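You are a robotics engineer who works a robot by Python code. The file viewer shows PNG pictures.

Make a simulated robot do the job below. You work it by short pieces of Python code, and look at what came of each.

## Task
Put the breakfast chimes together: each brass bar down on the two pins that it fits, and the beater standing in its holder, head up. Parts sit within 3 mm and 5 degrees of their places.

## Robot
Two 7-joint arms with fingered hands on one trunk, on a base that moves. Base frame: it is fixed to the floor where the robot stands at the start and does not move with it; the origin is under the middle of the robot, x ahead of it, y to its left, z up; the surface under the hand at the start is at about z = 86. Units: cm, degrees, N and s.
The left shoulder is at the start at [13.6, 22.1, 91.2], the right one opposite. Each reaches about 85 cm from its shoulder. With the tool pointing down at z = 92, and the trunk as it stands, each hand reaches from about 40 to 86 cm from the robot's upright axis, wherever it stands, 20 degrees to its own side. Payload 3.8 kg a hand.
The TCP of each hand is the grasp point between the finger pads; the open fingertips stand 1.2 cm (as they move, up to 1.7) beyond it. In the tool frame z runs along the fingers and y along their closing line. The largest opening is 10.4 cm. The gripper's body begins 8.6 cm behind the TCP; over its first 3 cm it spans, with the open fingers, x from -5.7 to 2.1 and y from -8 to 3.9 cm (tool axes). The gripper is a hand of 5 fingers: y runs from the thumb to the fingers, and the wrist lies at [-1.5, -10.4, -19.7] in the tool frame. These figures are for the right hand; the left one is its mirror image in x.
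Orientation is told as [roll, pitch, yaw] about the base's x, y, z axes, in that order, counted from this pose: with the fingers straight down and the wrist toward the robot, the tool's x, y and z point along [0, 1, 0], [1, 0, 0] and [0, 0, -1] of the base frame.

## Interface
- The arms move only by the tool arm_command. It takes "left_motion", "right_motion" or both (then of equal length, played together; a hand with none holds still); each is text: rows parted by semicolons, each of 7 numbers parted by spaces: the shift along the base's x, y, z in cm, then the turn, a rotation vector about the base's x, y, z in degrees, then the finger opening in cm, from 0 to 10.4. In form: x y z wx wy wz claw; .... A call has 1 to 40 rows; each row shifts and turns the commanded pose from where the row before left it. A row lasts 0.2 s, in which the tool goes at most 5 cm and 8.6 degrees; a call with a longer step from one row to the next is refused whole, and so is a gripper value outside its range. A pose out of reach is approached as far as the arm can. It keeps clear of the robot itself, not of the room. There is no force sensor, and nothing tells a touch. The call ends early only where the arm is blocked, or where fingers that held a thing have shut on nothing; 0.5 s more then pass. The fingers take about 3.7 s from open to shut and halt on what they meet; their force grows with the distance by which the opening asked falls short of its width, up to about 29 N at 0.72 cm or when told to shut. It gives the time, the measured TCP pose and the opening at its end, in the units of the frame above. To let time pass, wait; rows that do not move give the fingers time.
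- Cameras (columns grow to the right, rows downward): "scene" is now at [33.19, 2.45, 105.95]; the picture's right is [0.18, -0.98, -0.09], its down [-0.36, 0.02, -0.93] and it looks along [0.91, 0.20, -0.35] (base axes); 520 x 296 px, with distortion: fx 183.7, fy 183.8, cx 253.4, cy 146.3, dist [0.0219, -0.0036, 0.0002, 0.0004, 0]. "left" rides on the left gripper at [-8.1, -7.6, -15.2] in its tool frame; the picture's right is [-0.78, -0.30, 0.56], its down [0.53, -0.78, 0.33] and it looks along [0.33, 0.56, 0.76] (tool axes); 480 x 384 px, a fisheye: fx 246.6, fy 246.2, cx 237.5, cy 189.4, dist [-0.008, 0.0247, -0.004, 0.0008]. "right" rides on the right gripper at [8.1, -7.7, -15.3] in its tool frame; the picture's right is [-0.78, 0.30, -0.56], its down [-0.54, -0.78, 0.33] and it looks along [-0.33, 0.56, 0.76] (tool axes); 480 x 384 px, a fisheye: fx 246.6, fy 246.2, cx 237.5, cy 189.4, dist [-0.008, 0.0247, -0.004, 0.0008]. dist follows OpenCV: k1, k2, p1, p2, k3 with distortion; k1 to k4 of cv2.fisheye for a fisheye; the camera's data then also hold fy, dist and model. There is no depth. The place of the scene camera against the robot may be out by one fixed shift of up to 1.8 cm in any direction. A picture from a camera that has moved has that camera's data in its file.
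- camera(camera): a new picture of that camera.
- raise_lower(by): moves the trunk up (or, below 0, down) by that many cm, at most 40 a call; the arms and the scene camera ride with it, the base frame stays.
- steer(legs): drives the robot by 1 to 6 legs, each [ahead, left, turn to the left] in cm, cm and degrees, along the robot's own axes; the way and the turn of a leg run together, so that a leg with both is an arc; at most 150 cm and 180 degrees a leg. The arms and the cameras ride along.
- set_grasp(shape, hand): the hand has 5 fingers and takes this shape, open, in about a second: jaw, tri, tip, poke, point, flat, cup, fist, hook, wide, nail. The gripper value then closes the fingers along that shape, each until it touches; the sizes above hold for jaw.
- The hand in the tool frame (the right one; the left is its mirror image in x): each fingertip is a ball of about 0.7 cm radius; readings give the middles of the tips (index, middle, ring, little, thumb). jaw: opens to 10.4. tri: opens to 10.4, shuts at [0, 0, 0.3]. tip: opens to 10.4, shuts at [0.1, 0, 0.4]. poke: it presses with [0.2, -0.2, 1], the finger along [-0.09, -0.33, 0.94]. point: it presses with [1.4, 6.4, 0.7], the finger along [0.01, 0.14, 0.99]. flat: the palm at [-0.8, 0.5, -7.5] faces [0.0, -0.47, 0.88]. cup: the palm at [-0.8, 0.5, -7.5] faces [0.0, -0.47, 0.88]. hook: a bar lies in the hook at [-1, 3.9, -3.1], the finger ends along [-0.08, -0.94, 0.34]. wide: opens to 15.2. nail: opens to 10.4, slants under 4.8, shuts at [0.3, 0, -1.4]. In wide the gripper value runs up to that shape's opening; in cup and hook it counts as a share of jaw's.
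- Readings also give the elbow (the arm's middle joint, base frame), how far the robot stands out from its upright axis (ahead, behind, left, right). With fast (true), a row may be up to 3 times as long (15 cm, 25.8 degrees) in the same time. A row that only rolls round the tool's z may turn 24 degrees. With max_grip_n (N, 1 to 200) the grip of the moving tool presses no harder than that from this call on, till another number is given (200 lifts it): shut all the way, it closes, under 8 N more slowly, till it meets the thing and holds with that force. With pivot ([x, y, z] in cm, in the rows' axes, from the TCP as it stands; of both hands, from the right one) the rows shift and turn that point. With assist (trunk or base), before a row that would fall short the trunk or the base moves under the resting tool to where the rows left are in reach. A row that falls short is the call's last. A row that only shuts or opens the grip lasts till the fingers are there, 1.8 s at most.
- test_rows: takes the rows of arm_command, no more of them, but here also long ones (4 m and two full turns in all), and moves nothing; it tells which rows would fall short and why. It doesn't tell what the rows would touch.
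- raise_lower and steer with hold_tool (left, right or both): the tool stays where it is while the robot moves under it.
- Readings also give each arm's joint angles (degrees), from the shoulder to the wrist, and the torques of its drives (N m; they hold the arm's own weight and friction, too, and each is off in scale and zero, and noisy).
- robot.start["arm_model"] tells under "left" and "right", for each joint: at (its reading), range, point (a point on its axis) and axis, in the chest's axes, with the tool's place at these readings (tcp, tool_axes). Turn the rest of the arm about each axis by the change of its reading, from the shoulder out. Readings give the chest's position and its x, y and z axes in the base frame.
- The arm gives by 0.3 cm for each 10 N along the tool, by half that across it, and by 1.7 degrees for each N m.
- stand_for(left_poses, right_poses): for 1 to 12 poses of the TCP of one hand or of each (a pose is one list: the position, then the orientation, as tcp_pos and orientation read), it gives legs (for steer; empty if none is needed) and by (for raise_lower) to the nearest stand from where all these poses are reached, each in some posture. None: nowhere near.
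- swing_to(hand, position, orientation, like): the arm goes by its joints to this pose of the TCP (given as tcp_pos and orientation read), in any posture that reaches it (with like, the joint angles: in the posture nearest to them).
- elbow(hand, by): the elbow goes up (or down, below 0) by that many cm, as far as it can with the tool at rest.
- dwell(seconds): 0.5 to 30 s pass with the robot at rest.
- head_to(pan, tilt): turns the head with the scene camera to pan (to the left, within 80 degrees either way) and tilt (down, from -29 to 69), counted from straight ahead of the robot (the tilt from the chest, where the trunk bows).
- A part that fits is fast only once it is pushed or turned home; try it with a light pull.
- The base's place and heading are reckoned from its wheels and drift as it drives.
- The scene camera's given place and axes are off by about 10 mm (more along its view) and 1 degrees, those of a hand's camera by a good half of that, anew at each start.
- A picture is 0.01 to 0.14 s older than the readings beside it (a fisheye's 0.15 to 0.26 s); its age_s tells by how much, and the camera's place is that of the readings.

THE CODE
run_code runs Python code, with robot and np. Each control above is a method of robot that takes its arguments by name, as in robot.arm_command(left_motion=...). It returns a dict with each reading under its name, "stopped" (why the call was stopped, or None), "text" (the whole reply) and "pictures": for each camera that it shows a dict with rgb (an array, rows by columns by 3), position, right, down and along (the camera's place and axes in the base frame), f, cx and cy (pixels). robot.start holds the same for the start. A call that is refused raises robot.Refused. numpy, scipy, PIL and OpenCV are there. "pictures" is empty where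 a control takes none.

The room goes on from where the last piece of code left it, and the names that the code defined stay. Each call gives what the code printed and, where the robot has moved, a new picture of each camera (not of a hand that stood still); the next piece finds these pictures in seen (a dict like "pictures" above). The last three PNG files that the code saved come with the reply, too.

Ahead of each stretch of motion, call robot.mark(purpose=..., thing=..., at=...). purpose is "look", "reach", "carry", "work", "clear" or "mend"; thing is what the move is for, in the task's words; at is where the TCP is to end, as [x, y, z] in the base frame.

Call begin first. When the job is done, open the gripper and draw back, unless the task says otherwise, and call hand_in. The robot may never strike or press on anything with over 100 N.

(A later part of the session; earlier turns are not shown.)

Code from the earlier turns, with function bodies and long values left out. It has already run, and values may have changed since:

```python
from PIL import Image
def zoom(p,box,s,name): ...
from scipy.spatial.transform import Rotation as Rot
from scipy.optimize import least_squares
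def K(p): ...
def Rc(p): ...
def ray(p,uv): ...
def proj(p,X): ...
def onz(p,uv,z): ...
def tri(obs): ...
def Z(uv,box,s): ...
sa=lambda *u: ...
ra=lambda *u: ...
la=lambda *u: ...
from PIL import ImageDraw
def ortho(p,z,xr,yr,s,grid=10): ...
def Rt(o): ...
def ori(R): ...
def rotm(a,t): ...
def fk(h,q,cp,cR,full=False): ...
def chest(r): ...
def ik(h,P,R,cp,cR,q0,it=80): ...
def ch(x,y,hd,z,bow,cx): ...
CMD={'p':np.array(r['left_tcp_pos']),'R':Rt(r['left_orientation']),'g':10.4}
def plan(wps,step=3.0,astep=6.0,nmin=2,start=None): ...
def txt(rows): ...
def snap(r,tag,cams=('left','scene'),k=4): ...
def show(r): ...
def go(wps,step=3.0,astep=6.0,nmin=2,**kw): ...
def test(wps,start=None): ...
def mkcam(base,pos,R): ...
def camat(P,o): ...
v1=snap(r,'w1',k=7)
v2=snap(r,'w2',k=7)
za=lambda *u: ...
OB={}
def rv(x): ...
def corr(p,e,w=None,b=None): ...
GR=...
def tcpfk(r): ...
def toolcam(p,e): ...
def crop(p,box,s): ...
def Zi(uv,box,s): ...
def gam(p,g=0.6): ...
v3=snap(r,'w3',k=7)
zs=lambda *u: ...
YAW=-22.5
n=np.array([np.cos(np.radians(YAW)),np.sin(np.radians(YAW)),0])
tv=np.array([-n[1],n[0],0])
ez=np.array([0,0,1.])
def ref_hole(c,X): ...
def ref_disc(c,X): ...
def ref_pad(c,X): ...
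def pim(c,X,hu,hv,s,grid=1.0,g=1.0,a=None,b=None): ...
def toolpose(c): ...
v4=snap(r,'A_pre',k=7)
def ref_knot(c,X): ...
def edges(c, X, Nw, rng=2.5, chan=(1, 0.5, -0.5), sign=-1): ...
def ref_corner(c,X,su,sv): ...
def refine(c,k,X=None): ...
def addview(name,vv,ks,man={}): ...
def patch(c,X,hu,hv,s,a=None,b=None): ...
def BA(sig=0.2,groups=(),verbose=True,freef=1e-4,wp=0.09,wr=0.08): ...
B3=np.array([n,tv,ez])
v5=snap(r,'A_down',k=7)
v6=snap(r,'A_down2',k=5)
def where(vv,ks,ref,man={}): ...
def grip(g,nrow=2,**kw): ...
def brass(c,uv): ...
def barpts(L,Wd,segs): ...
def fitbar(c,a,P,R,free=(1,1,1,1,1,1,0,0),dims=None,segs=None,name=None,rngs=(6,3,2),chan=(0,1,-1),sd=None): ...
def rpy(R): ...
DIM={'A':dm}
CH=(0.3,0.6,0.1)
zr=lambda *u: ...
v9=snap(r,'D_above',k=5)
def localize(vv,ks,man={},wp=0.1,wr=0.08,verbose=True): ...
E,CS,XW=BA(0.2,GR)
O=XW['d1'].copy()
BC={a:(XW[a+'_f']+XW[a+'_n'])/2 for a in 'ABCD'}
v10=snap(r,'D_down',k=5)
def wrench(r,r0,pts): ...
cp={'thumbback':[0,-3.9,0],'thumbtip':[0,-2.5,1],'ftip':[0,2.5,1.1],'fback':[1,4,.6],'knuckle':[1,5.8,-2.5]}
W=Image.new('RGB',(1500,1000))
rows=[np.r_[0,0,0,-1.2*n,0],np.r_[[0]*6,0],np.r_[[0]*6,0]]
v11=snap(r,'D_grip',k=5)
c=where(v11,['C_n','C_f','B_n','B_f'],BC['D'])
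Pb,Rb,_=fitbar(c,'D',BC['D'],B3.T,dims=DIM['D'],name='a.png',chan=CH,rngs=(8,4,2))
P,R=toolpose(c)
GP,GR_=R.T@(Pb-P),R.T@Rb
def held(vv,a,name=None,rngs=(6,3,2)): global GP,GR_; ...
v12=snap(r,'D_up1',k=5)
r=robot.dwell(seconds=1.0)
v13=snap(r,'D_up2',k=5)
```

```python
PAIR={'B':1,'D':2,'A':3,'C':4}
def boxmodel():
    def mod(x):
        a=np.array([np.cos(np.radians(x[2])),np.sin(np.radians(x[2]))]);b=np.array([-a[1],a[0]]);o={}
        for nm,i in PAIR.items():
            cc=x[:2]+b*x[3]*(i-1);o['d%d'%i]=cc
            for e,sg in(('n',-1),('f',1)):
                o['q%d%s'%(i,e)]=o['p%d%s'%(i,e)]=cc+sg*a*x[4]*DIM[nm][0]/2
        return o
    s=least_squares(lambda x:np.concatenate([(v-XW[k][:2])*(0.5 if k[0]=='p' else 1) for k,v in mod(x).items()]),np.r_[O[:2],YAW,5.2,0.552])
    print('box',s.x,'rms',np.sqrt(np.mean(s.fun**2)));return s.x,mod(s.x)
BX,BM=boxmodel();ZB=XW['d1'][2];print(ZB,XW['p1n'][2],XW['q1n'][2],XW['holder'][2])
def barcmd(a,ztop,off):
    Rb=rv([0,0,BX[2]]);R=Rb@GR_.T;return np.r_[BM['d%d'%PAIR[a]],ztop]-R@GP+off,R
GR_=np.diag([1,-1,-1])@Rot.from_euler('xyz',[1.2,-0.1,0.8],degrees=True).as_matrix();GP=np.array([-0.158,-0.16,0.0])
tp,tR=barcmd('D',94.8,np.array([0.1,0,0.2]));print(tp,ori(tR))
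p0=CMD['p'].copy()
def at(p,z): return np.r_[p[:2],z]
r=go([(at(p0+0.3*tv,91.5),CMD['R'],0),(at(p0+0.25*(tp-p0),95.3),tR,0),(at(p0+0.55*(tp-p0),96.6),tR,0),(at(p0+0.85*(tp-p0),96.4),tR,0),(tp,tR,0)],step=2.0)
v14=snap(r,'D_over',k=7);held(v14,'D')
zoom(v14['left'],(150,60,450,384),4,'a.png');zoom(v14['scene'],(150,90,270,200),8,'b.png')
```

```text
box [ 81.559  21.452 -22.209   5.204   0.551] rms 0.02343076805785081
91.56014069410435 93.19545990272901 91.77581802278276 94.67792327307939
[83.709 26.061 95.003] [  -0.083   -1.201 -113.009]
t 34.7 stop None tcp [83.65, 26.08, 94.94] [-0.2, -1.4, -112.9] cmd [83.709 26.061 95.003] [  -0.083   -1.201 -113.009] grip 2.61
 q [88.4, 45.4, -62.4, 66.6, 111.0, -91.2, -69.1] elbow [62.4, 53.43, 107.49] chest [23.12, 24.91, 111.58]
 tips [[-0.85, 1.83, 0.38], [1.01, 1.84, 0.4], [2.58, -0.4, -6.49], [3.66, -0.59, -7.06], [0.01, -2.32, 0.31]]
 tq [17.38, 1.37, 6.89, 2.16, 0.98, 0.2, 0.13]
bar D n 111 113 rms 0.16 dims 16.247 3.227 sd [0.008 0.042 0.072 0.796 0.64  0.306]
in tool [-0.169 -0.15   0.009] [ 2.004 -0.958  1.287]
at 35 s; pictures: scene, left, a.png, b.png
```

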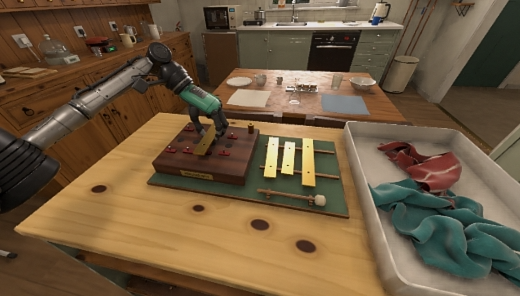

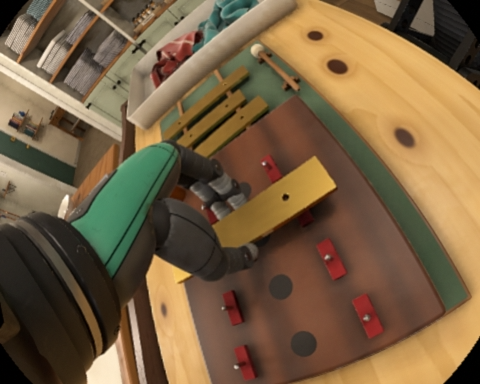

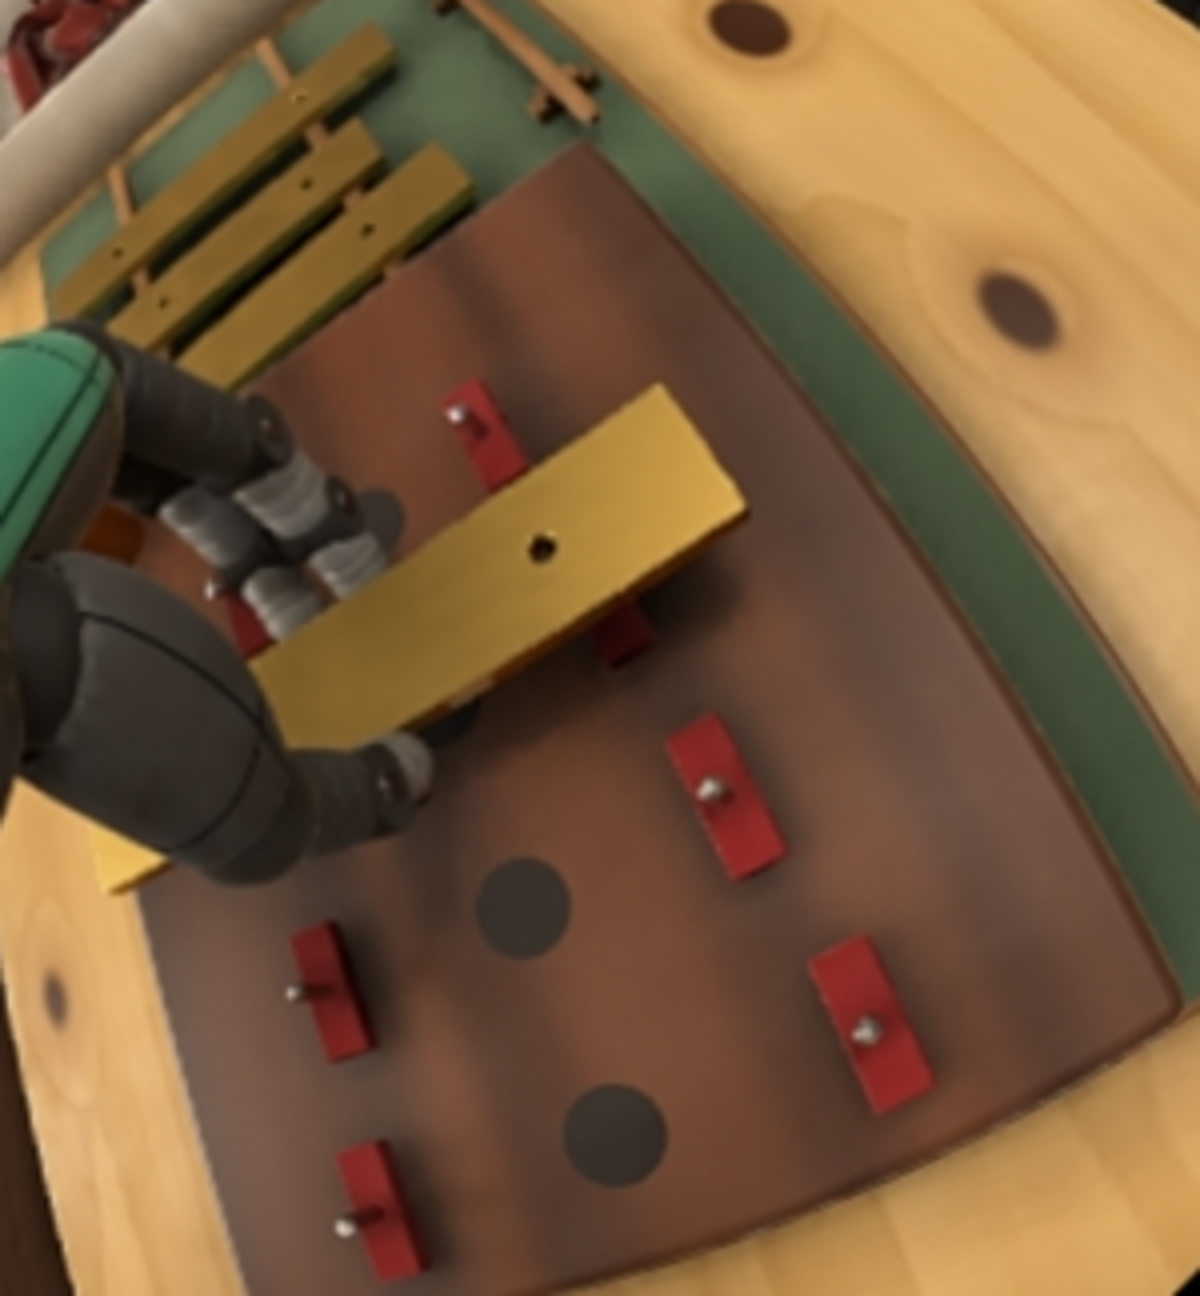

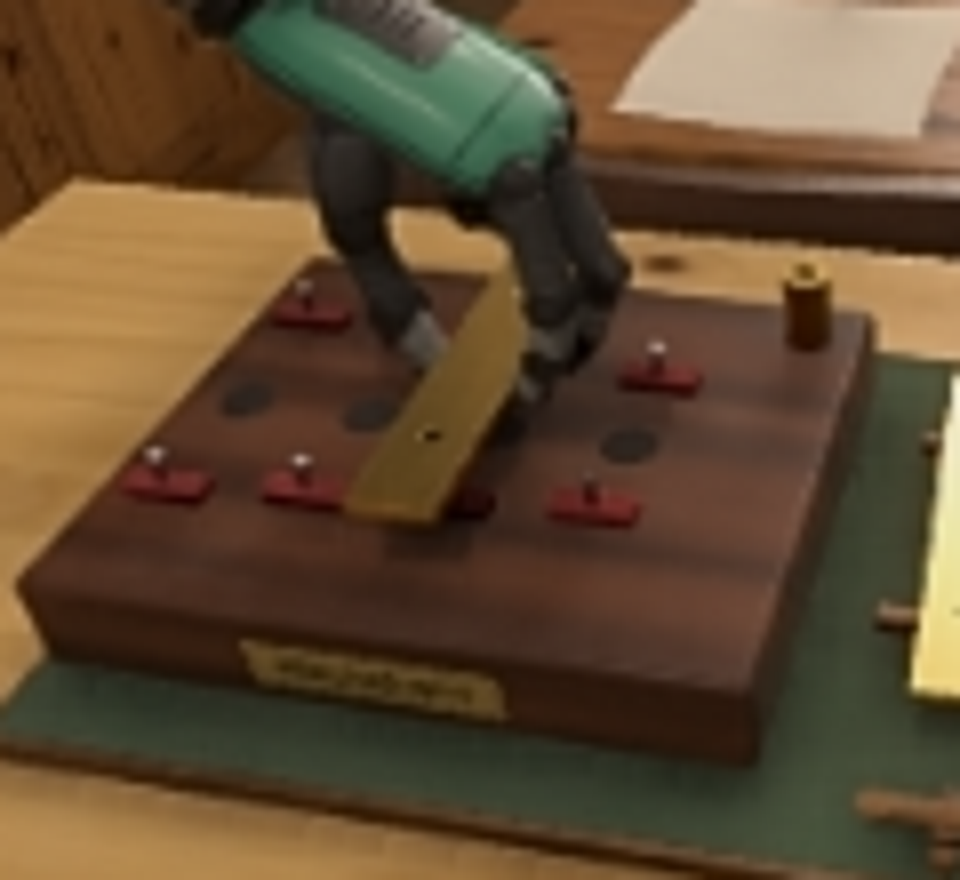

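```python
zq=lambda *u:Z(u,(150,60),4)
man=dict(p1n=zq(456,413),p1f=zq(213,589),p3n=zq(710,791),p3f=zq(294,992),p4n=zq(865,1032),p4f=zq(345,1226),B_n=zq(307,183),B_f=zq(164,302),C_f=zq(119,252))
localize(v14,['d3','d4','q3n','q3f','q4n','q4f','knot0','knot1','knot2'],man);OB['v14']=('left',v14['left'],0,dict(v14['obs']))
E,CS,XW=BA(0.2,GR)
O=XW['d1'].copy();BC={a:(XW[a+'_f']+XW[a+'_n'])/2 for a in 'ABCD'};BX,BM=boxmodel();ZB=XW['d1'][2];print(ZB,XW['p1n'][2],XW['q1n'][2])
for k in BM: print(k,(B3[:2,:2]@(XW[k][:2]-BM[k])).round(2),end=' ')
print()
c=CS['v14'];v14['c']=c;print({k:tuple((proj(c,XW[k])-u).round(1).tolist()) for k,u in OB['v14'][3].items()})
W=Image.new('RGB',(1500,1000))
for i,k in enumerate(('q3n','q4n','q1n','q3f','q4f','q2n')):
    W.paste(pim(c,at(BM[k],ZB+0.42),1.6,2.4,100,0.5,0.7),(500*(i%3),330*(i//3)))
for i,k in enumerate(('p3n','p4n','p4f')):
    W.paste(pim(c,at(BM[k],ZB+1.6),0.8,1.2,200,0.2,0.7),(500*i,660))
W.save('a.png')
def holeerr(a,Pb,Rb):
    for e,sg in(('n',-1),('f',1)):
        h=Pb+Rb@np.array([sg*BX[4]*DIM[a][0]/2,0,-0.5]);print(' hole',e,'err u,v',B3[:2,:2]@(h[:2]-BM['p%d%s'%(PAIR[a],e)]),'bottom over box %.2f'%(h[2]-ZB))
    print(' rpy',rpy(Rb)-[0,0,BX[2]-YAW])
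P,R=toolpose(c);Pb,Rb,_=fitbar(c,'D',P+R@GP,R@GR_,dims=DIM['D'],chan=CH,rngs=(3,2));holeerr('D',Pb,Rb)
print('hole px resid',refine(c,'D_n',Pb-Rb[:,0]*4.475)-proj(c,Pb-Rb[:,0]*4.475))
def locscene(vv,ks):
    c0=corr(vv['scene'],E[2]);c=c0
    for it in range(3):
        o={k:refine(c,k) for k in ks};X=np.array([XW[k] for k in o]);U=np.array(list(o.values()))
        w=least_squares(lambda w:np.r_[(proj(corr(c0,np.zeros(6),w),X)-U).ravel()/0.2,w/0.1],np.zeros(6),loss='soft_l1').x;c=corr(c0,np.zeros(6),w)
    print('scene w',w,{k:tuple((proj(c,XW[k])-u).round(1).tolist()) for k,u in o.items()});return c
cs=locscene(v14,['d1','d4','q1n','q1f','q4n','knot0','knot1','C_n','C_f'])
def drawbar(c,a,Pb,Rb,s,m=8):
    L,Wd=DIM[a];X=barpts(L,Wd,[('L',-L/2,L/2),('R',-L/2,L/2),('N',-1.6,1.6),('F',-1.6,1.6)])[0][::2];X=np.r_[X,[[BX[4]*L/2,0,0],[-BX[4]*L/2,0,0]]]
    u=proj(c,Pb+X@Rb.T);box=tuple(int(t) for t in np.r_[u.min(0)-m,u.max(0)+m]);im=crop(gam(c,0.7),box,s);d=ImageDraw.Draw(im)
    for q in Zi(u,box,s): d.ellipse([q[0]-1.5,q[1]-1.5,q[0]+1.5,q[1]+1.5],fill=(0,255,255))
    return im
drawbar(cs,'D',Pb,Rb,20).save('b.png');print('scene hole resid',refine(cs,'D_n',Pb-Rb[:,0]*4.475)-proj(cs,Pb-Rb[:,0]*4.475))
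```

```text
w [-0.05   0.131  0.045 -0.016 -0.045 -0.016] {'p1n': (0.5, -0.3), 'p1f': (0.3, -0.5), 'p3n': (-0.0, -0.7), 'p3f': (-0.1, 1.1), 'p4n': (0.0, 0.4), 'p4f': (-0.0, -0.3), 'B_n': (-0.1, 0.2), 'B_f': (-0.2, 0.2), 'C_f': (-0.3, 0.1), 'd3': (-0.5, 0.2), 'd4': (-0.9, -0.0), 'q3n': (0.3, 0.2), 'q3f': (0.5, 0.1), 'q4n': (0.0, -0.1), 'q4f': (0.1, -0.2), 'knot0': (0.0, 0.1), 'knot1': (0.1, -0.0), 'knot2': (-0.0, -0.0)}
cost 114.7391674374863 E [[-0.196  0.558 -1.335  0.285  0.624  0.155]
 [ 0.367 -0.201  0.824  1.134  0.205 -0.345]
 [ 0.406 -0.61  -2.853 -0.87   0.639 -0.511]] 
sd [0.201 0.13  0.276 0.112 0.084 0.134] b [0.436 0.383 0.184] F [ 0. -0. -0.] [0. 0. 0.]
sceneP0 21 rms 0.21 [-0.043 -0.01  -0.06  -0.017  0.021  0.003]
rightP0 31 rms 0.18 [ 0.125  0.076 -0.03   0.015  0.007 -0.028]
leftP0 33 rms 0.13 [ 0.077 -0.015 -0.145  0.081  0.013 -0.042]
v1 32 rms 0.23 [-0.092  0.07  -0.022 -0.024  0.08   0.141]
v2 28 rms 0.20 [ 0.027  0.004 -0.052 -0.002  0.025 -0.063]
scenev0 33 rms 0.21 [ 0.059 -0.008  0.051  0.004 -0.019 -0.007]
rightP1 23 rms 0.24 [-0.087 -0.045  0.155  0.03  -0.038  0.064]
rightv0 12 rms 0.15 [-0.037 -0.028 -0.122 -0.037  0.031 -0.022]
leftP1 23 rms 0.12 [-0.067 -0.002  0.077  0.001  0.001 -0.003]
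leftv0 22 rms 0.13 [ 0.043  0.002 -0.065  0.032 -0.04   0.026]
v3 12 rms 0.15 [ 0.136 -0.008 -0.008  0.034 -0.017 -0.066]
v4 8 rms 0.16 [-0.022  0.043  0.068  0.029  0.026 -0.017]
v9 6 rms 0.09 [-0.084 -0.024  0.097 -0.02   0.028  0.016]
v8 9 rms 0.14 [-0.026 -0.134  0.01  -0.036  0.014  0.006]
v14 18 rms 0.21 [-0.008  0.079  0.047 -0.01  -0.014 -0.007]
sdX [0.092 0.097 0.357]
box [ 81.528  21.423 -22.278   5.201   0.551] rms 0.0203433402309172
91.61789729803053 93.24707390683268 91.83747598562327
d1 [ 0.02 -0.01] q1n [-0.    0.01] p1n [ 0.04 -0.04] q1f [-0.01  0.01] p1f [0.04 0.01] d2 [ 0.05 -0.02] q2n [-0.04  0.01] p2n [ 0.   -0.05] q2f [-0.04  0.02] p2f [-0.07  0.02] d3 [ 0.02 -0.01] q3n [-0.02 -0.02] p3n [0.01 0.02] q3f [-0.01 -0.  ] p3f [0.06 0.01] d4 [ 0.03 -0.03] q4n [-0.01  0.03] p4n [0.01 0.  ] q4f [-0.01  0.01] p4f [0.04 0.02] 
{'p1n': (0.6, -0.3), 'p1f': (0.2, -0.3), 'p3n': (0.1, -0.3), 'p3f': (0.1, 0.5), 'p4n': (0.1, 0.1), 'p4f': (0.0, -0.1), 'B_n': (0.0, 0.1), 'B_f': (-0.1, 0.1), 'C_f': (-0.2, -0.0), 'd3': (-0.2, 0.0), 'd4': (-0.4, -0.0), 'q3n': (0.3, 0.1), 'q3f': (0.4, 0.0), 'q4n': (0.1, -0.1), 'q4f': (0.1, -0.1), 'knot0': (0.1, 0.0), 'knot1': (0.2, -0.1), 'knot2': (0.1, -0.0)}
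bar D n 111 113 rms 0.16 dims 16.247 3.227 sd [0.022 0.039 0.071 0.798 0.634 0.316]
 hole n err u,v [ 0.06  -0.005] bottom over box 2.79
 hole f err u,v [0.058 0.091] bottom over box 2.92
 rpy [ 0.596 -0.799  0.616]
hole px resid [0.038 0.035]
scene w [ 0.054  0.011  0.036 -0.008 -0.016 -0.006] {'d1': (-0.1, 0.1), 'd4': (-0.2, 0.1), 'q1n': (0.1, -0.1), 'q1f': (-0.0, -0.1), 'q4n': (0.1, 0.2), 'knot0': (-0.1, -0.1), 'knot1': (-0.1, -0.1), 'C_n': (0.1, -0.1), 'C_f': (0.1, 0.2)}
scene hole resid [0.059 0.613]
at 35 s; pictures: a.png, b.png
```

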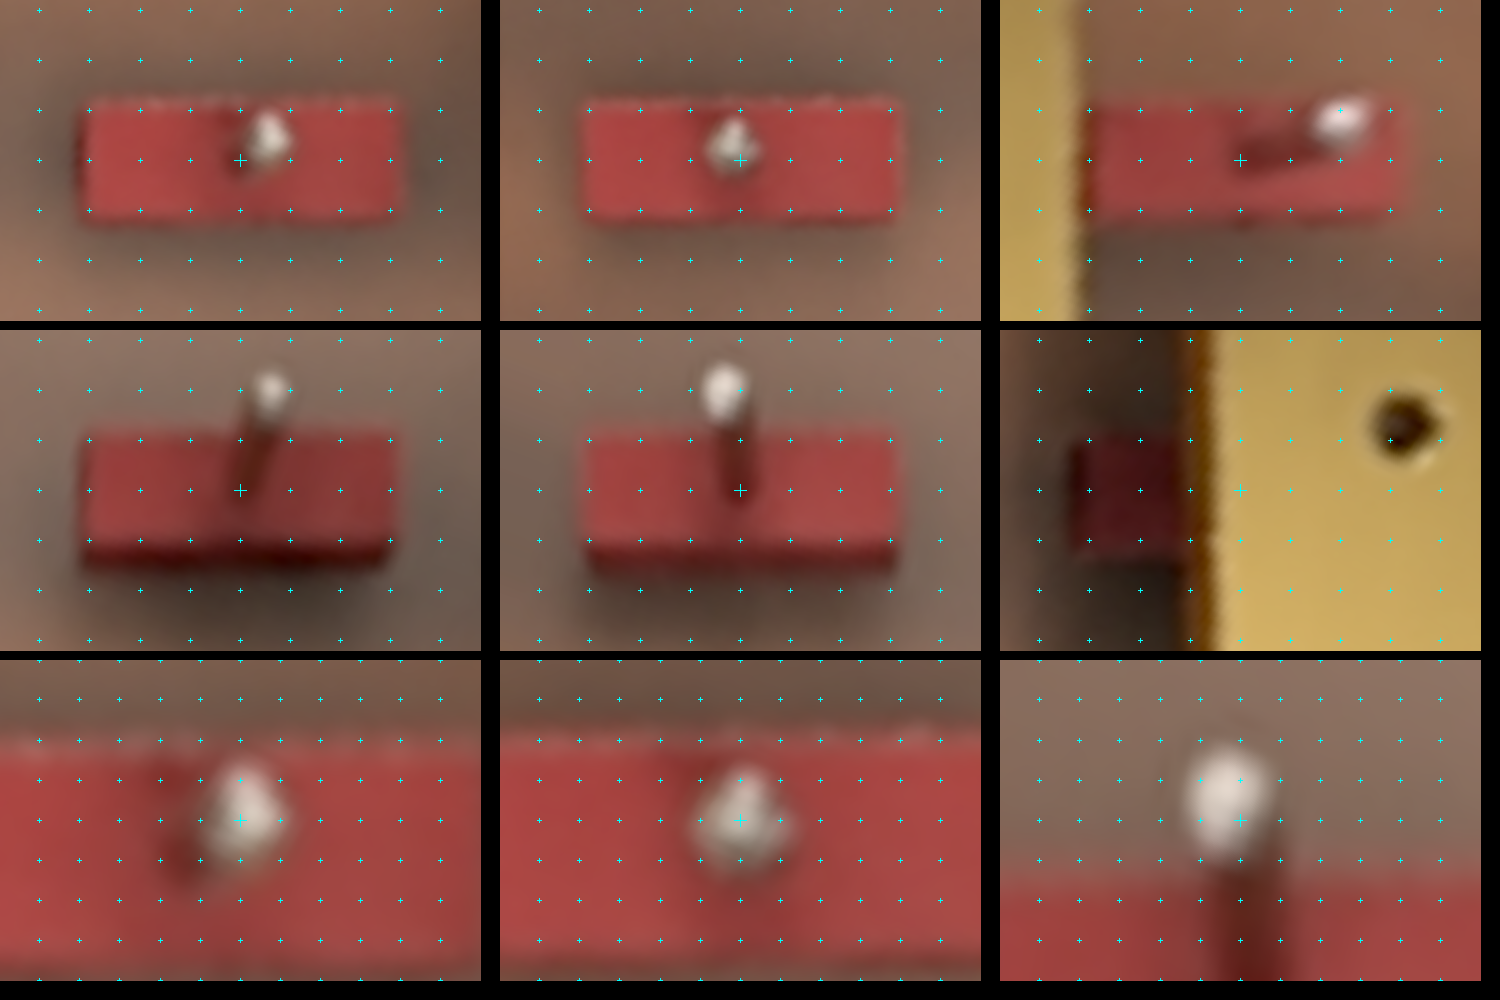

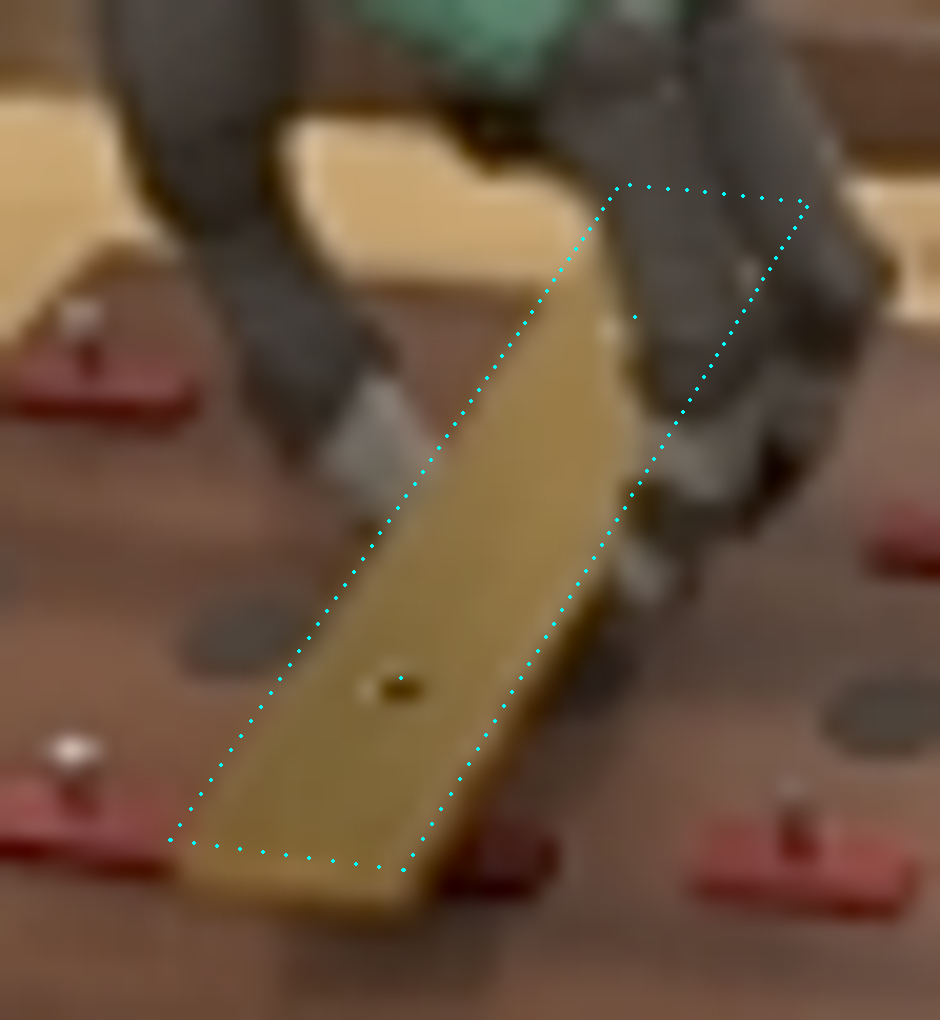

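```python
def adjust(a,Pb,Rb,zbot,Ptool,rg=(0.5,0.6,0.8),extra=(0,0)):
    e=(rpy(Rb)-[0,0,BX[2]-YAW])*np.array(rg);dR=rv(-(B3.T@e))
    cb=Pb+Rb@np.array([0,0,-0.5]);tgt=at(BM['d%d'%PAIR[a]],ZB+zbot)+extra[0]*n+extra[1]*tv
    newP=tgt+dR@(Ptool-cb);print('adjust',B3@(newP-Ptool),-e);return CMD['p']+newP-Ptool,dR@CMD['R']
def scenecheck(vv,a,Pb,Rb,ks):
    cs=locscene(vv,ks);L,Wd=DIM[a];h=Pb-Rb[:,0]*BX[4]*L/2
    X,T,Ou=barpts(L,Wd,[('L',-L/2+1.0,-1.5)]);Xw=Pb+X@Rb.T;u,nn,pk=edges(cs,Xw,(T@Rb.T,Ou@Rb.T),1.5,(0,1,0));o=((u-proj(cs,Xw))*nn).sum(1)
    los=lambda X:(X-vv['c']['position'])/(vv['c']['position'][2]-X[...,2])[...,None]
    g=((proj(cs,Xw+0.1*los(Xw))-proj(cs,Xw))*nn).sum(1).mean()/0.1;gh=(proj(cs,h+0.1*los(h))-proj(cs,h))/0.1;rh=refine(cs,a+'_n',h)-proj(cs,h)
    print(' scene: bar lower by (edge) %.2f (hole) %.2f'%(np.median(o)/g,rh@gh/(gh@gh)),rh);return cs
def measure(vv,a,ks,sks=None):
    c=localize(vv,ks);held(vv,a);P,R=toolpose(c);Pb,Rb=P+R@GP,R@GR_;holeerr(a,Pb,Rb);print(' cmd-P',B3@(CMD['p']-P))
    if sks: drawbar(scenecheck(vv,a,Pb,Rb,sks),a,Pb,Rb,16).save('b.png')
    zoom(vv['left'],(160,130,380,310),6,'a.png');return P,Pb,Rb
for k in BM: XW[k]=at(BM[k],XW[k][2]) if k[0]=='p' or k in('d2','q2n','q2f') else XW[k]
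tp,tR=adjust('D',Pb,Rb,2.1,P,rg=(0.5,0.6,0.7),extra=(-0.02,0.03))
r=go([(tp,tR,0)],step=0.4);v15=snap(r,'D_over2',k=7)
KD=['d3','d4','q3n','q3f','q4n','q4f','knot0','knot1','knot2'];SK=['d1','d4','q1n','q1f','q4n','knot0','knot1','C_n','C_f']
P,Pb,Rb=measure(v15,'D',KD,SK)
```

```text
adjust [-0.076 -0.012 -0.755] [-0.298  0.48  -0.431]
t 36.5 stop None tcp [83.58, 26.18, 94.18] [-0.8, -1.4, -113.3] cmd [83.633 26.079 94.248] [  -0.559   -1.505 -113.429] grip 2.48
 q [87.8, 45.0, -62.4, 66.0, 111.0, -91.4, -69.7] elbow [62.79, 53.41, 107.18] chest [23.12, 24.91, 111.58]
 tips [[-0.85, 1.83, 0.38], [1.01, 1.84, 0.4], [2.58, -0.4, -6.49], [3.66, -0.59, -7.06], [0.13, -2.31, 0.25]]
 tq [17.5, 1.6, 6.93, 1.92, 1.03, 0.17, 0.1]
w [ 0.101 -0.022 -0.048 -0.018  0.023  0.001] {'d3': (-0.2, 0.1), 'd4': (-0.4, -0.0), 'q3n': (0.3, 0.0), 'q3f': (0.4, 0.0), 'q4n': (0.0, -0.1), 'knot0': (-0.0, 0.0), 'knot1': (0.0, -0.1), 'knot2': (-0.1, -0.0)}
bar D n 109 113 rms 0.12 dims 16.247 3.227 sd [0.006 0.039 0.069 0.803 0.587 0.286]
in tool [-0.145 -0.142  0.019] [ 1.166 -0.705 -0.447]
 hole n err u,v [0.023 0.093] bottom over box 2.05
 hole f err u,v [ 0.02  -0.154] bottom over box 2.05
 rpy [-0.314  0.032 -1.582]
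 cmd-P [0.02  0.078 0.059]
scene w [ 0.066  0.005  0.028 -0.004 -0.009 -0.014] {'d1': (0.5, 0.3), 'd4': (-0.2, 0.1), 'q1n': (0.0, -0.2), 'q1f': (-0.1, -0.1), 'q4n': (0.0, 0.2), 'knot0': (-0.1, -0.1), 'knot1': (-0.1, -0.1), 'C_n': (0.1, -0.1), 'C_f': (0.1, 0.2)}
 scene: bar lower by (edge) 0.02 (hole) -0.01 [ 0.001 -0.033]
at 36 s; pictures: scene, left, b.png, a.png
```

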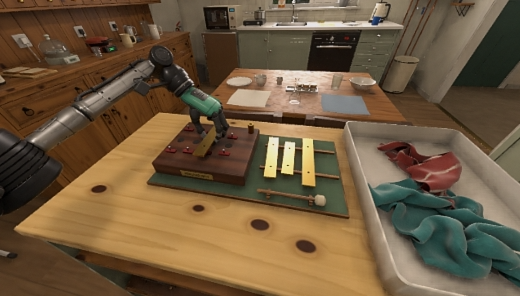

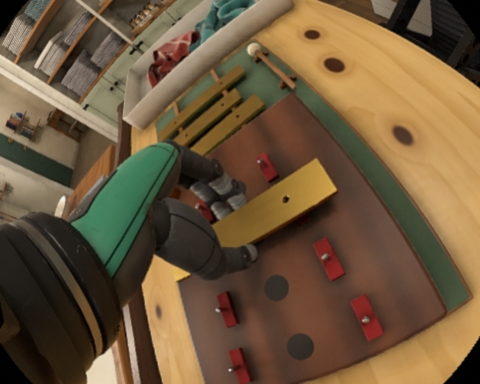

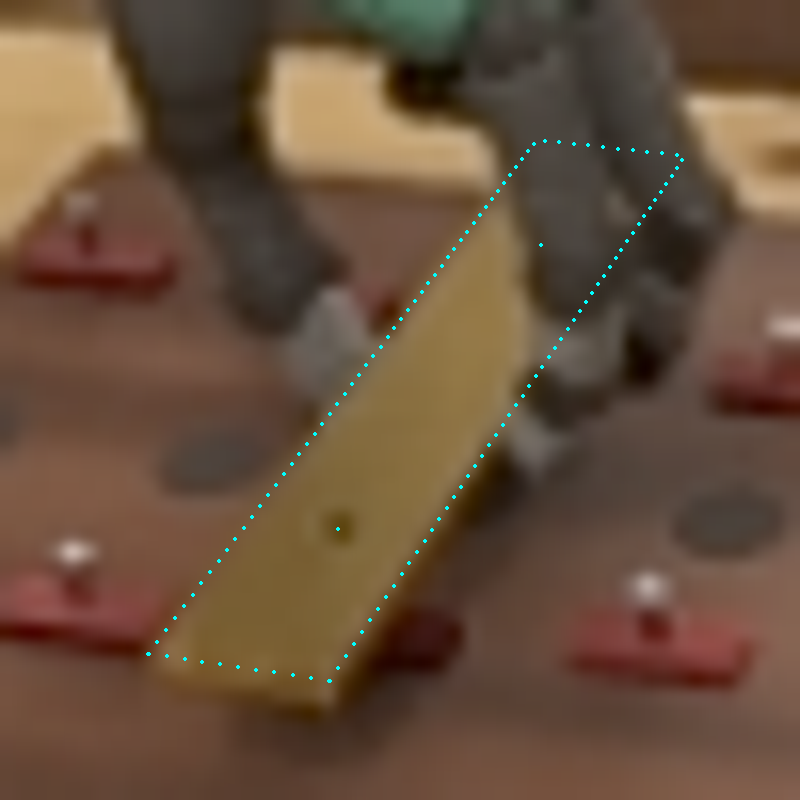

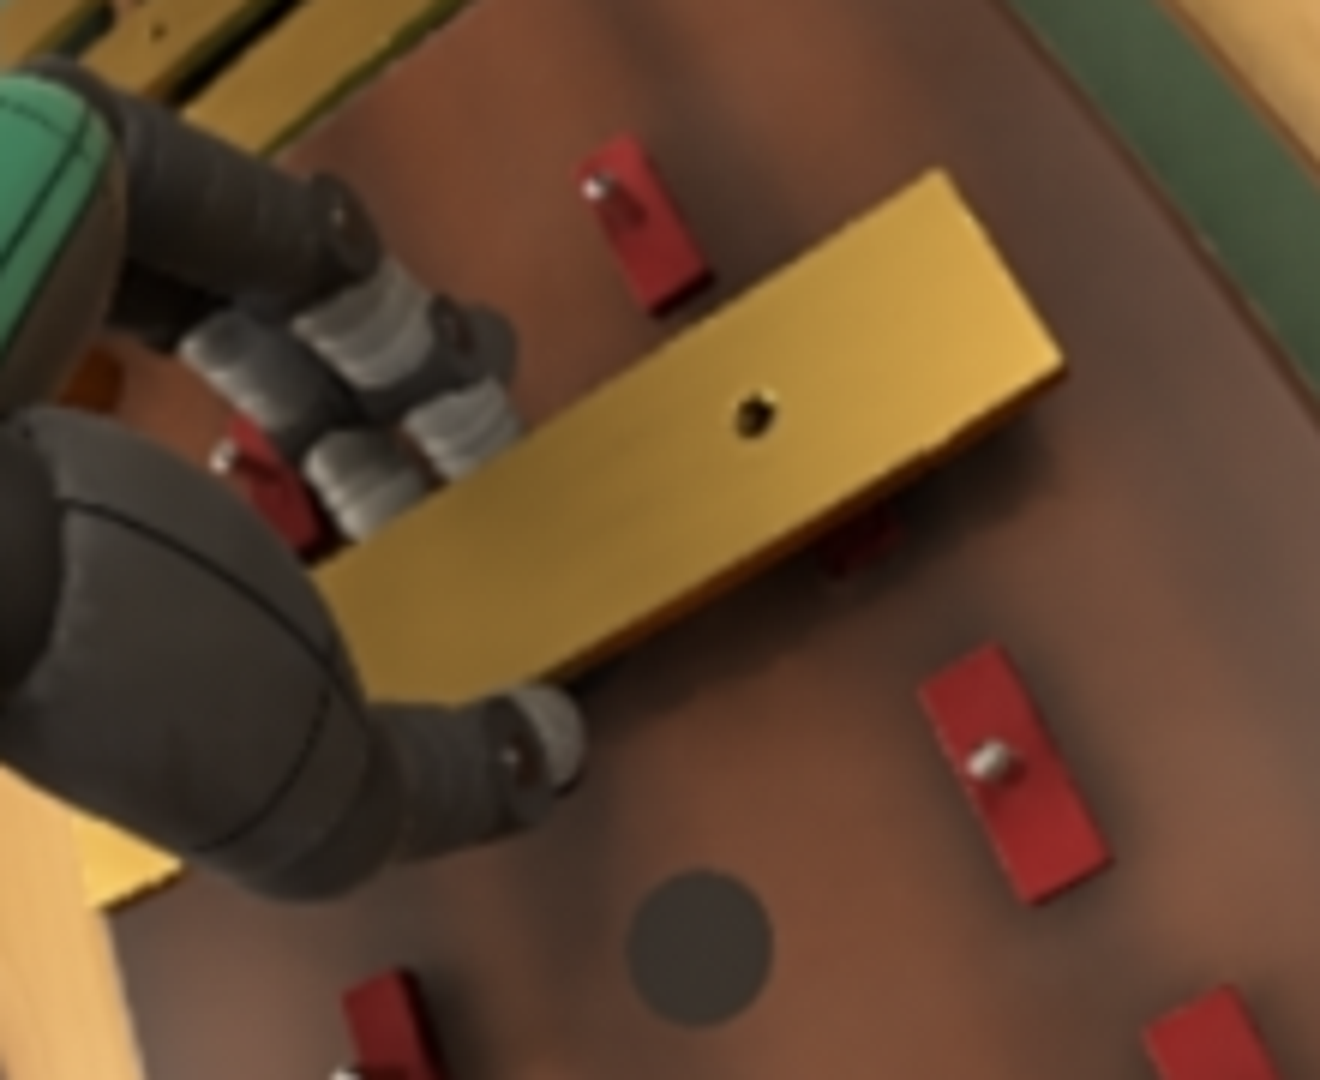

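```python
tp,tR=adjust('D',Pb,Rb,1.2,P,rg=(0.3,0.5,0.8))
r=go([(tp+0.7*ez,tR,0),(tp,tR,0)],step=0.3,astep=1.2);v16=snap(r,'D_eng',k=7)
P,Pb,Rb=measure(v16,'D',KD+['q1n'],SK)
```

```text
adjust [-0.018  0.033 -0.85 ] [ 0.094 -0.016  1.265]
t 37.8 stop None tcp [83.47, 26.06, 93.22] [-0.4, -1.4, -112.4] cmd [83.629 26.116 93.398] [  -0.544   -1.411 -112.164] grip 2.63
 q [86.5, 45.7, -62.3, 67.1, 110.5, -89.6, -69.4] elbow [62.61, 53.43, 106.83] chest [23.13, 24.91, 111.57]
 tips [[-0.85, 1.83, 0.38], [1.01, 1.84, 0.4], [2.58, -0.4, -6.49], [3.66, -0.59, -7.06], [-0.08, -2.24, 0.3]]
 tq [17.08, 1.65, 7.01, 2.24, 0.94, 0.28, 0.06]
w [ 0.014 -0.015  0.072 -0.039  0.114 -0.06 ] {'d3': (-0.4, 0.0), 'd4': (-0.6, -0.0), 'q3n': (0.3, 0.0), 'q3f': (0.2, -0.0), 'q4n': (0.1, -0.1), 'knot0': (-0.1, -0.0), 'knot1': (0.0, -0.2), 'knot2': (-0.1, -0.2), 'q1n': (0.2, 0.3)}
bar D n 113 113 rms 0.13 dims 16.247 3.227 sd [0.006 0.039 0.069 0.761 0.59  0.276]
in tool [-0.187 -0.139  0.003] [ 1.37  -0.779  0.558]
 hole n err u,v [ 0.058 -0.032] bottom over box 1.28
 hole f err u,v [0.057 0.045] bottom over box 1.34
 rpy [ 0.017 -0.384  0.498]
 cmd-P [-0.076  0.07  -0.036]
scene w [ 0.062 -0.004  0.022  0.002 -0.011 -0.029] {'d1': (0.6, 0.5), 'd4': (-0.3, 0.1), 'q1n': (0.1, -0.1), 'q1f': (1.1, -0.3), 'q4n': (-0.0, 0.2), 'knot0': (-0.2, -0.1), 'knot1': (-0.1, -0.1), 'C_n': (0.0, -0.1), 'C_f': (0.0, 0.1)}
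 scene: bar lower by (edge) 0.23 (hole) 0.32 [0.475 1.308]
at 38 s; pictures: scene, left, b.png, a.png
```

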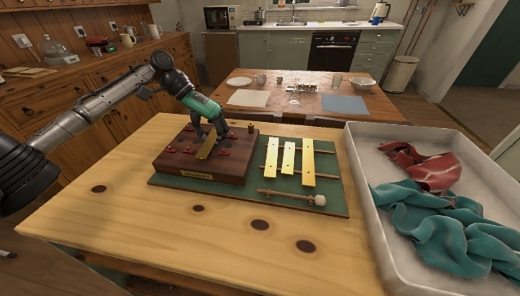

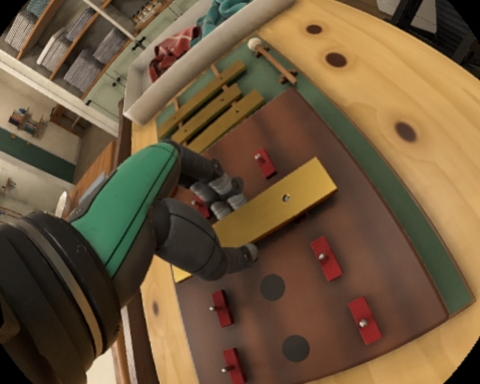

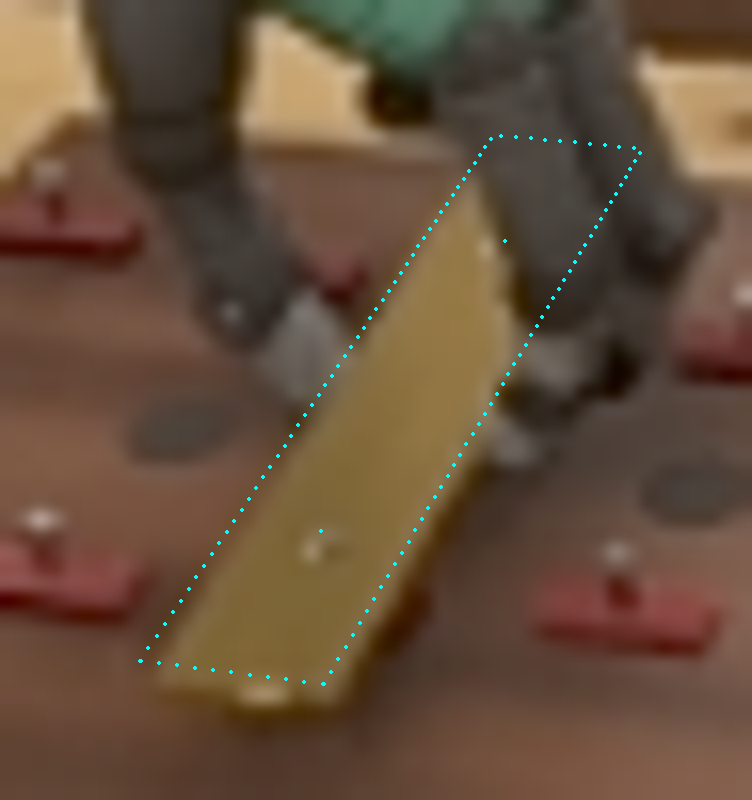

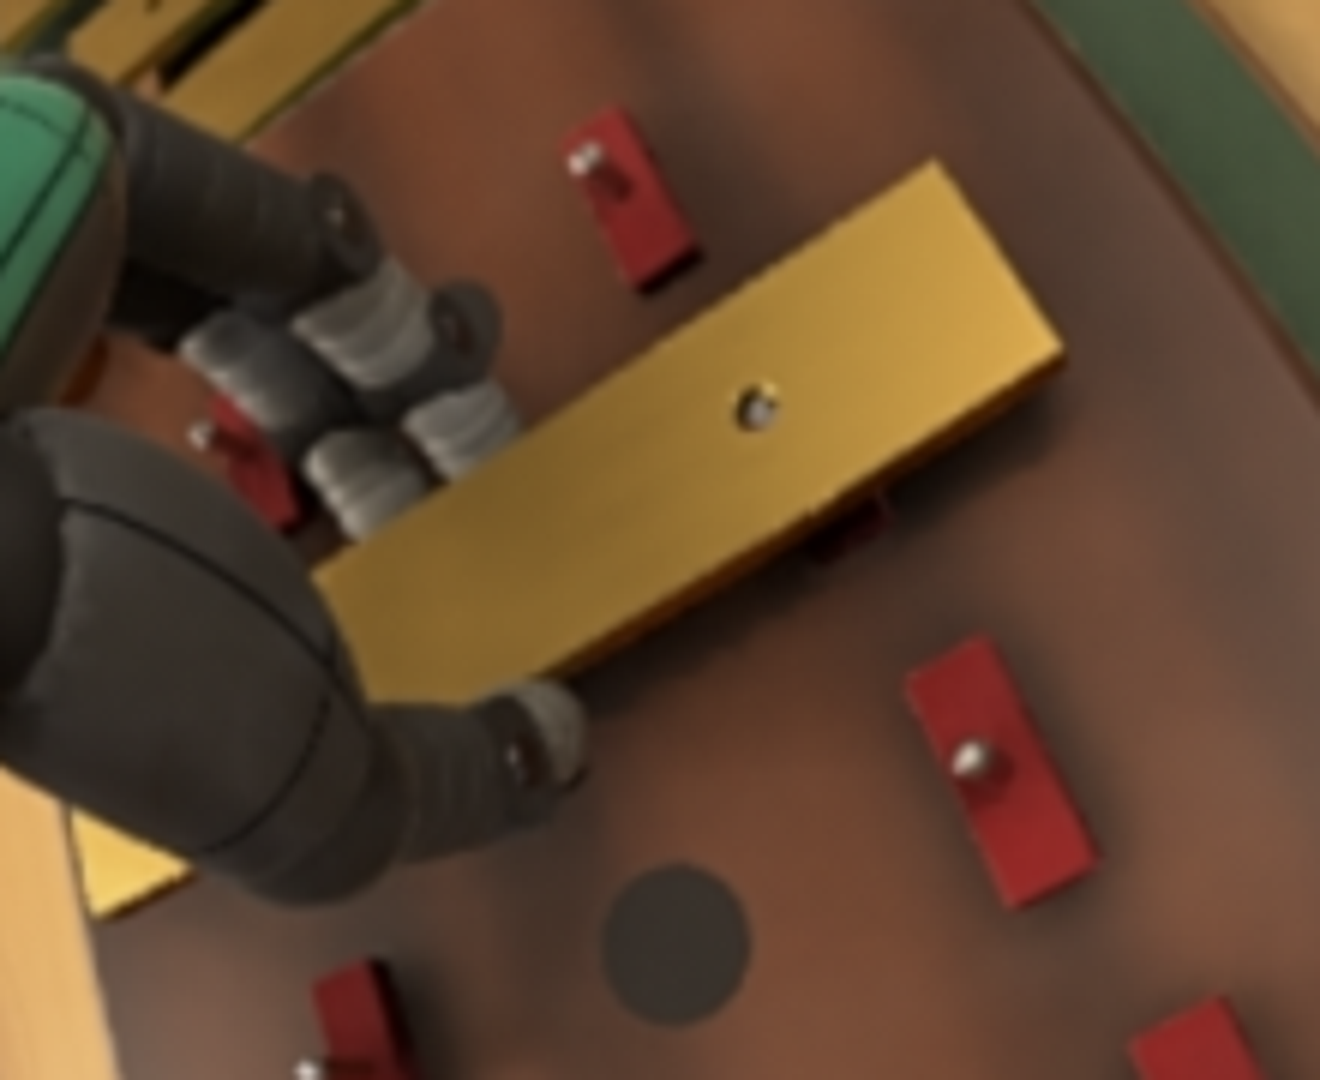

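```python
r=go([(CMD['p']-0.55*ez,CMD['R'],0)],step=0.3);v17=snap(r,'D_seat',k=3);P,Pb,Rb=measure(v17,'D',KD+['q1n'])
ok=abs(rpy(Rb)[1])<2 and Pb[2]-ZB<1.45
if ok:
    robot.mark(purpose="clear",thing="brass bar on the second pins",at=list(CMD['p']+2.5*ez))
    r=grip(4.0,1);r=go([(CMD['p']+2.5*ez,CMD['R'],4.0)],step=1.2);v18=snap(r,'D_done',k=5)
    c=localize(v18,KD+['q1n'])
    Pb,Rb,_=fitbar(c,'D',at(BM['d2'],ZB+0.92),rv([0,0,BX[2]]),dims=DIM['D'],segs=[('L',-7.8,-0.5),('R',-7.8,2),('N',-1.3,1.3)],chan=CH);holeerr('D',Pb,Rb)
    zoom(v18['left'],(160,130,380,310),6,'a.png');zoom(v18['scene'],(150,90,270,200),8,'b.png')
```

```text
t 38.8 stop None tcp [83.54, 26.05, 92.91] [-0.4, -1.4, -112.4] cmd [83.629 26.116 92.848] [  -0.544   -1.411 -112.164] grip 2.64
 q [86.0, 45.8, -62.2, 67.3, 110.3, -89.2, -69.7] elbow [62.27, 53.68, 106.37] chest [23.1, 24.91, 111.58]
 tips [[-0.85, 1.83, 0.38], [1.01, 1.84, 0.4], [2.58, -0.4, -6.49], [3.66, -0.59, -7.06], [-0.08, -2.24, 0.3]]
 tq [17.15, 1.37, 6.52, 1.87, 0.84, 0.22, 0.04]
w [-0.08   0.033  0.095 -0.034  0.081 -0.056] {'d3': (-0.3, 0.1), 'd4': (-0.6, -0.0), 'q3n': (0.5, 0.1), 'q3f': (0.5, -0.1), 'q4n': (0.1, -0.1), 'knot0': (-0.0, 0.0), 'knot1': (0.0, -0.1), 'knot2': (-0.0, -0.1), 'q1n': (-0.1, 0.0)}
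bar D n 113 113 rms 0.10 dims 16.247 3.227 sd [0.007 0.038 0.067 0.721 0.563 0.274]
in tool [-0.211 -0.203 -0.103] [ 2.145 -0.617  0.659]
 hole n err u,v [-0.046 -0.003] bottom over box 0.84
 hole f err u,v [-0.047  0.082] bottom over box 0.88
 rpy [ 0.771 -0.284  0.544]
 cmd-P [ 0.004  0.111 -0.031]
t 40.9 stop None tcp [83.54, 26.1, 92.95] [-0.4, -1.3, -112.3] cmd [83.629 26.116 92.848] [  -0.544   -1.411 -112.164] grip 3.95
 q [86.0, 45.8, -62.2, 67.2, 110.2, -89.3, -69.7] elbow [62.27, 53.68, 106.37] chest [23.12, 24.88, 111.63]
 tips [[-0.89, 2.71, 0.51], [0.78, 2.62, 0.44], [2.49, -0.68, -5.59], [3.72, -0.83, -6.21], [-0.02, -3.04, 0.28]]
 tq [14.15, 2.35, 5.03, 1.43, 0.39, 0.13, 0.0]
t 42.0 stop None tcp [83.51, 25.89, 95.15] [-0.4, -1.4, -112.4] cmd [83.629 26.116 95.348] [  -0.544   -1.411 -112.164] grip 3.91
 q [88.0, 45.3, -61.2, 67.0, 110.3, -91.5, -68.0] elbow [62.29, 53.43, 107.5] chest [23.24, 24.99, 111.69]
 tips [[-0.89, 2.71, 0.51], [0.78, 2.62, 0.44], [2.49, -0.68, -5.59], [3.72, -0.83, -6.21], [0.06, -2.7, 0.33]]
 tq [16.29, 1.18, 6.26, 1.74, 0.77, 0.07, 0.03]
w [ 0.044  0.056 -0.029  0.002  0.072  0.006] {'d3': (-0.3, -0.0), 'd4': (-0.6, 0.0), 'q3n': (0.2, -0.0), 'q3f': (0.1, 0.1), 'q4n': (0.1, -0.0), 'q4f': (0.1, -0.1), 'knot0': (-0.0, -0.1), 'knot1': (0.0, -0.1), 'knot2': (-0.1, -0.1), 'q1n': (0.2, 0.3)}
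bar D n 130 130 rms 0.15 dims 16.247 3.227 sd [0.222 0.487 1.139 7.406 0.621 0.316]
 hole n err u,v [-0.039 -0.118] bottom over box 0.50
 hole f err u,v [-0.039 -0.098] bottom over box 0.52
 rpy [-0.269 -0.082  0.128]
at 42 s; pictures: scene, left, a.png, b.png
```

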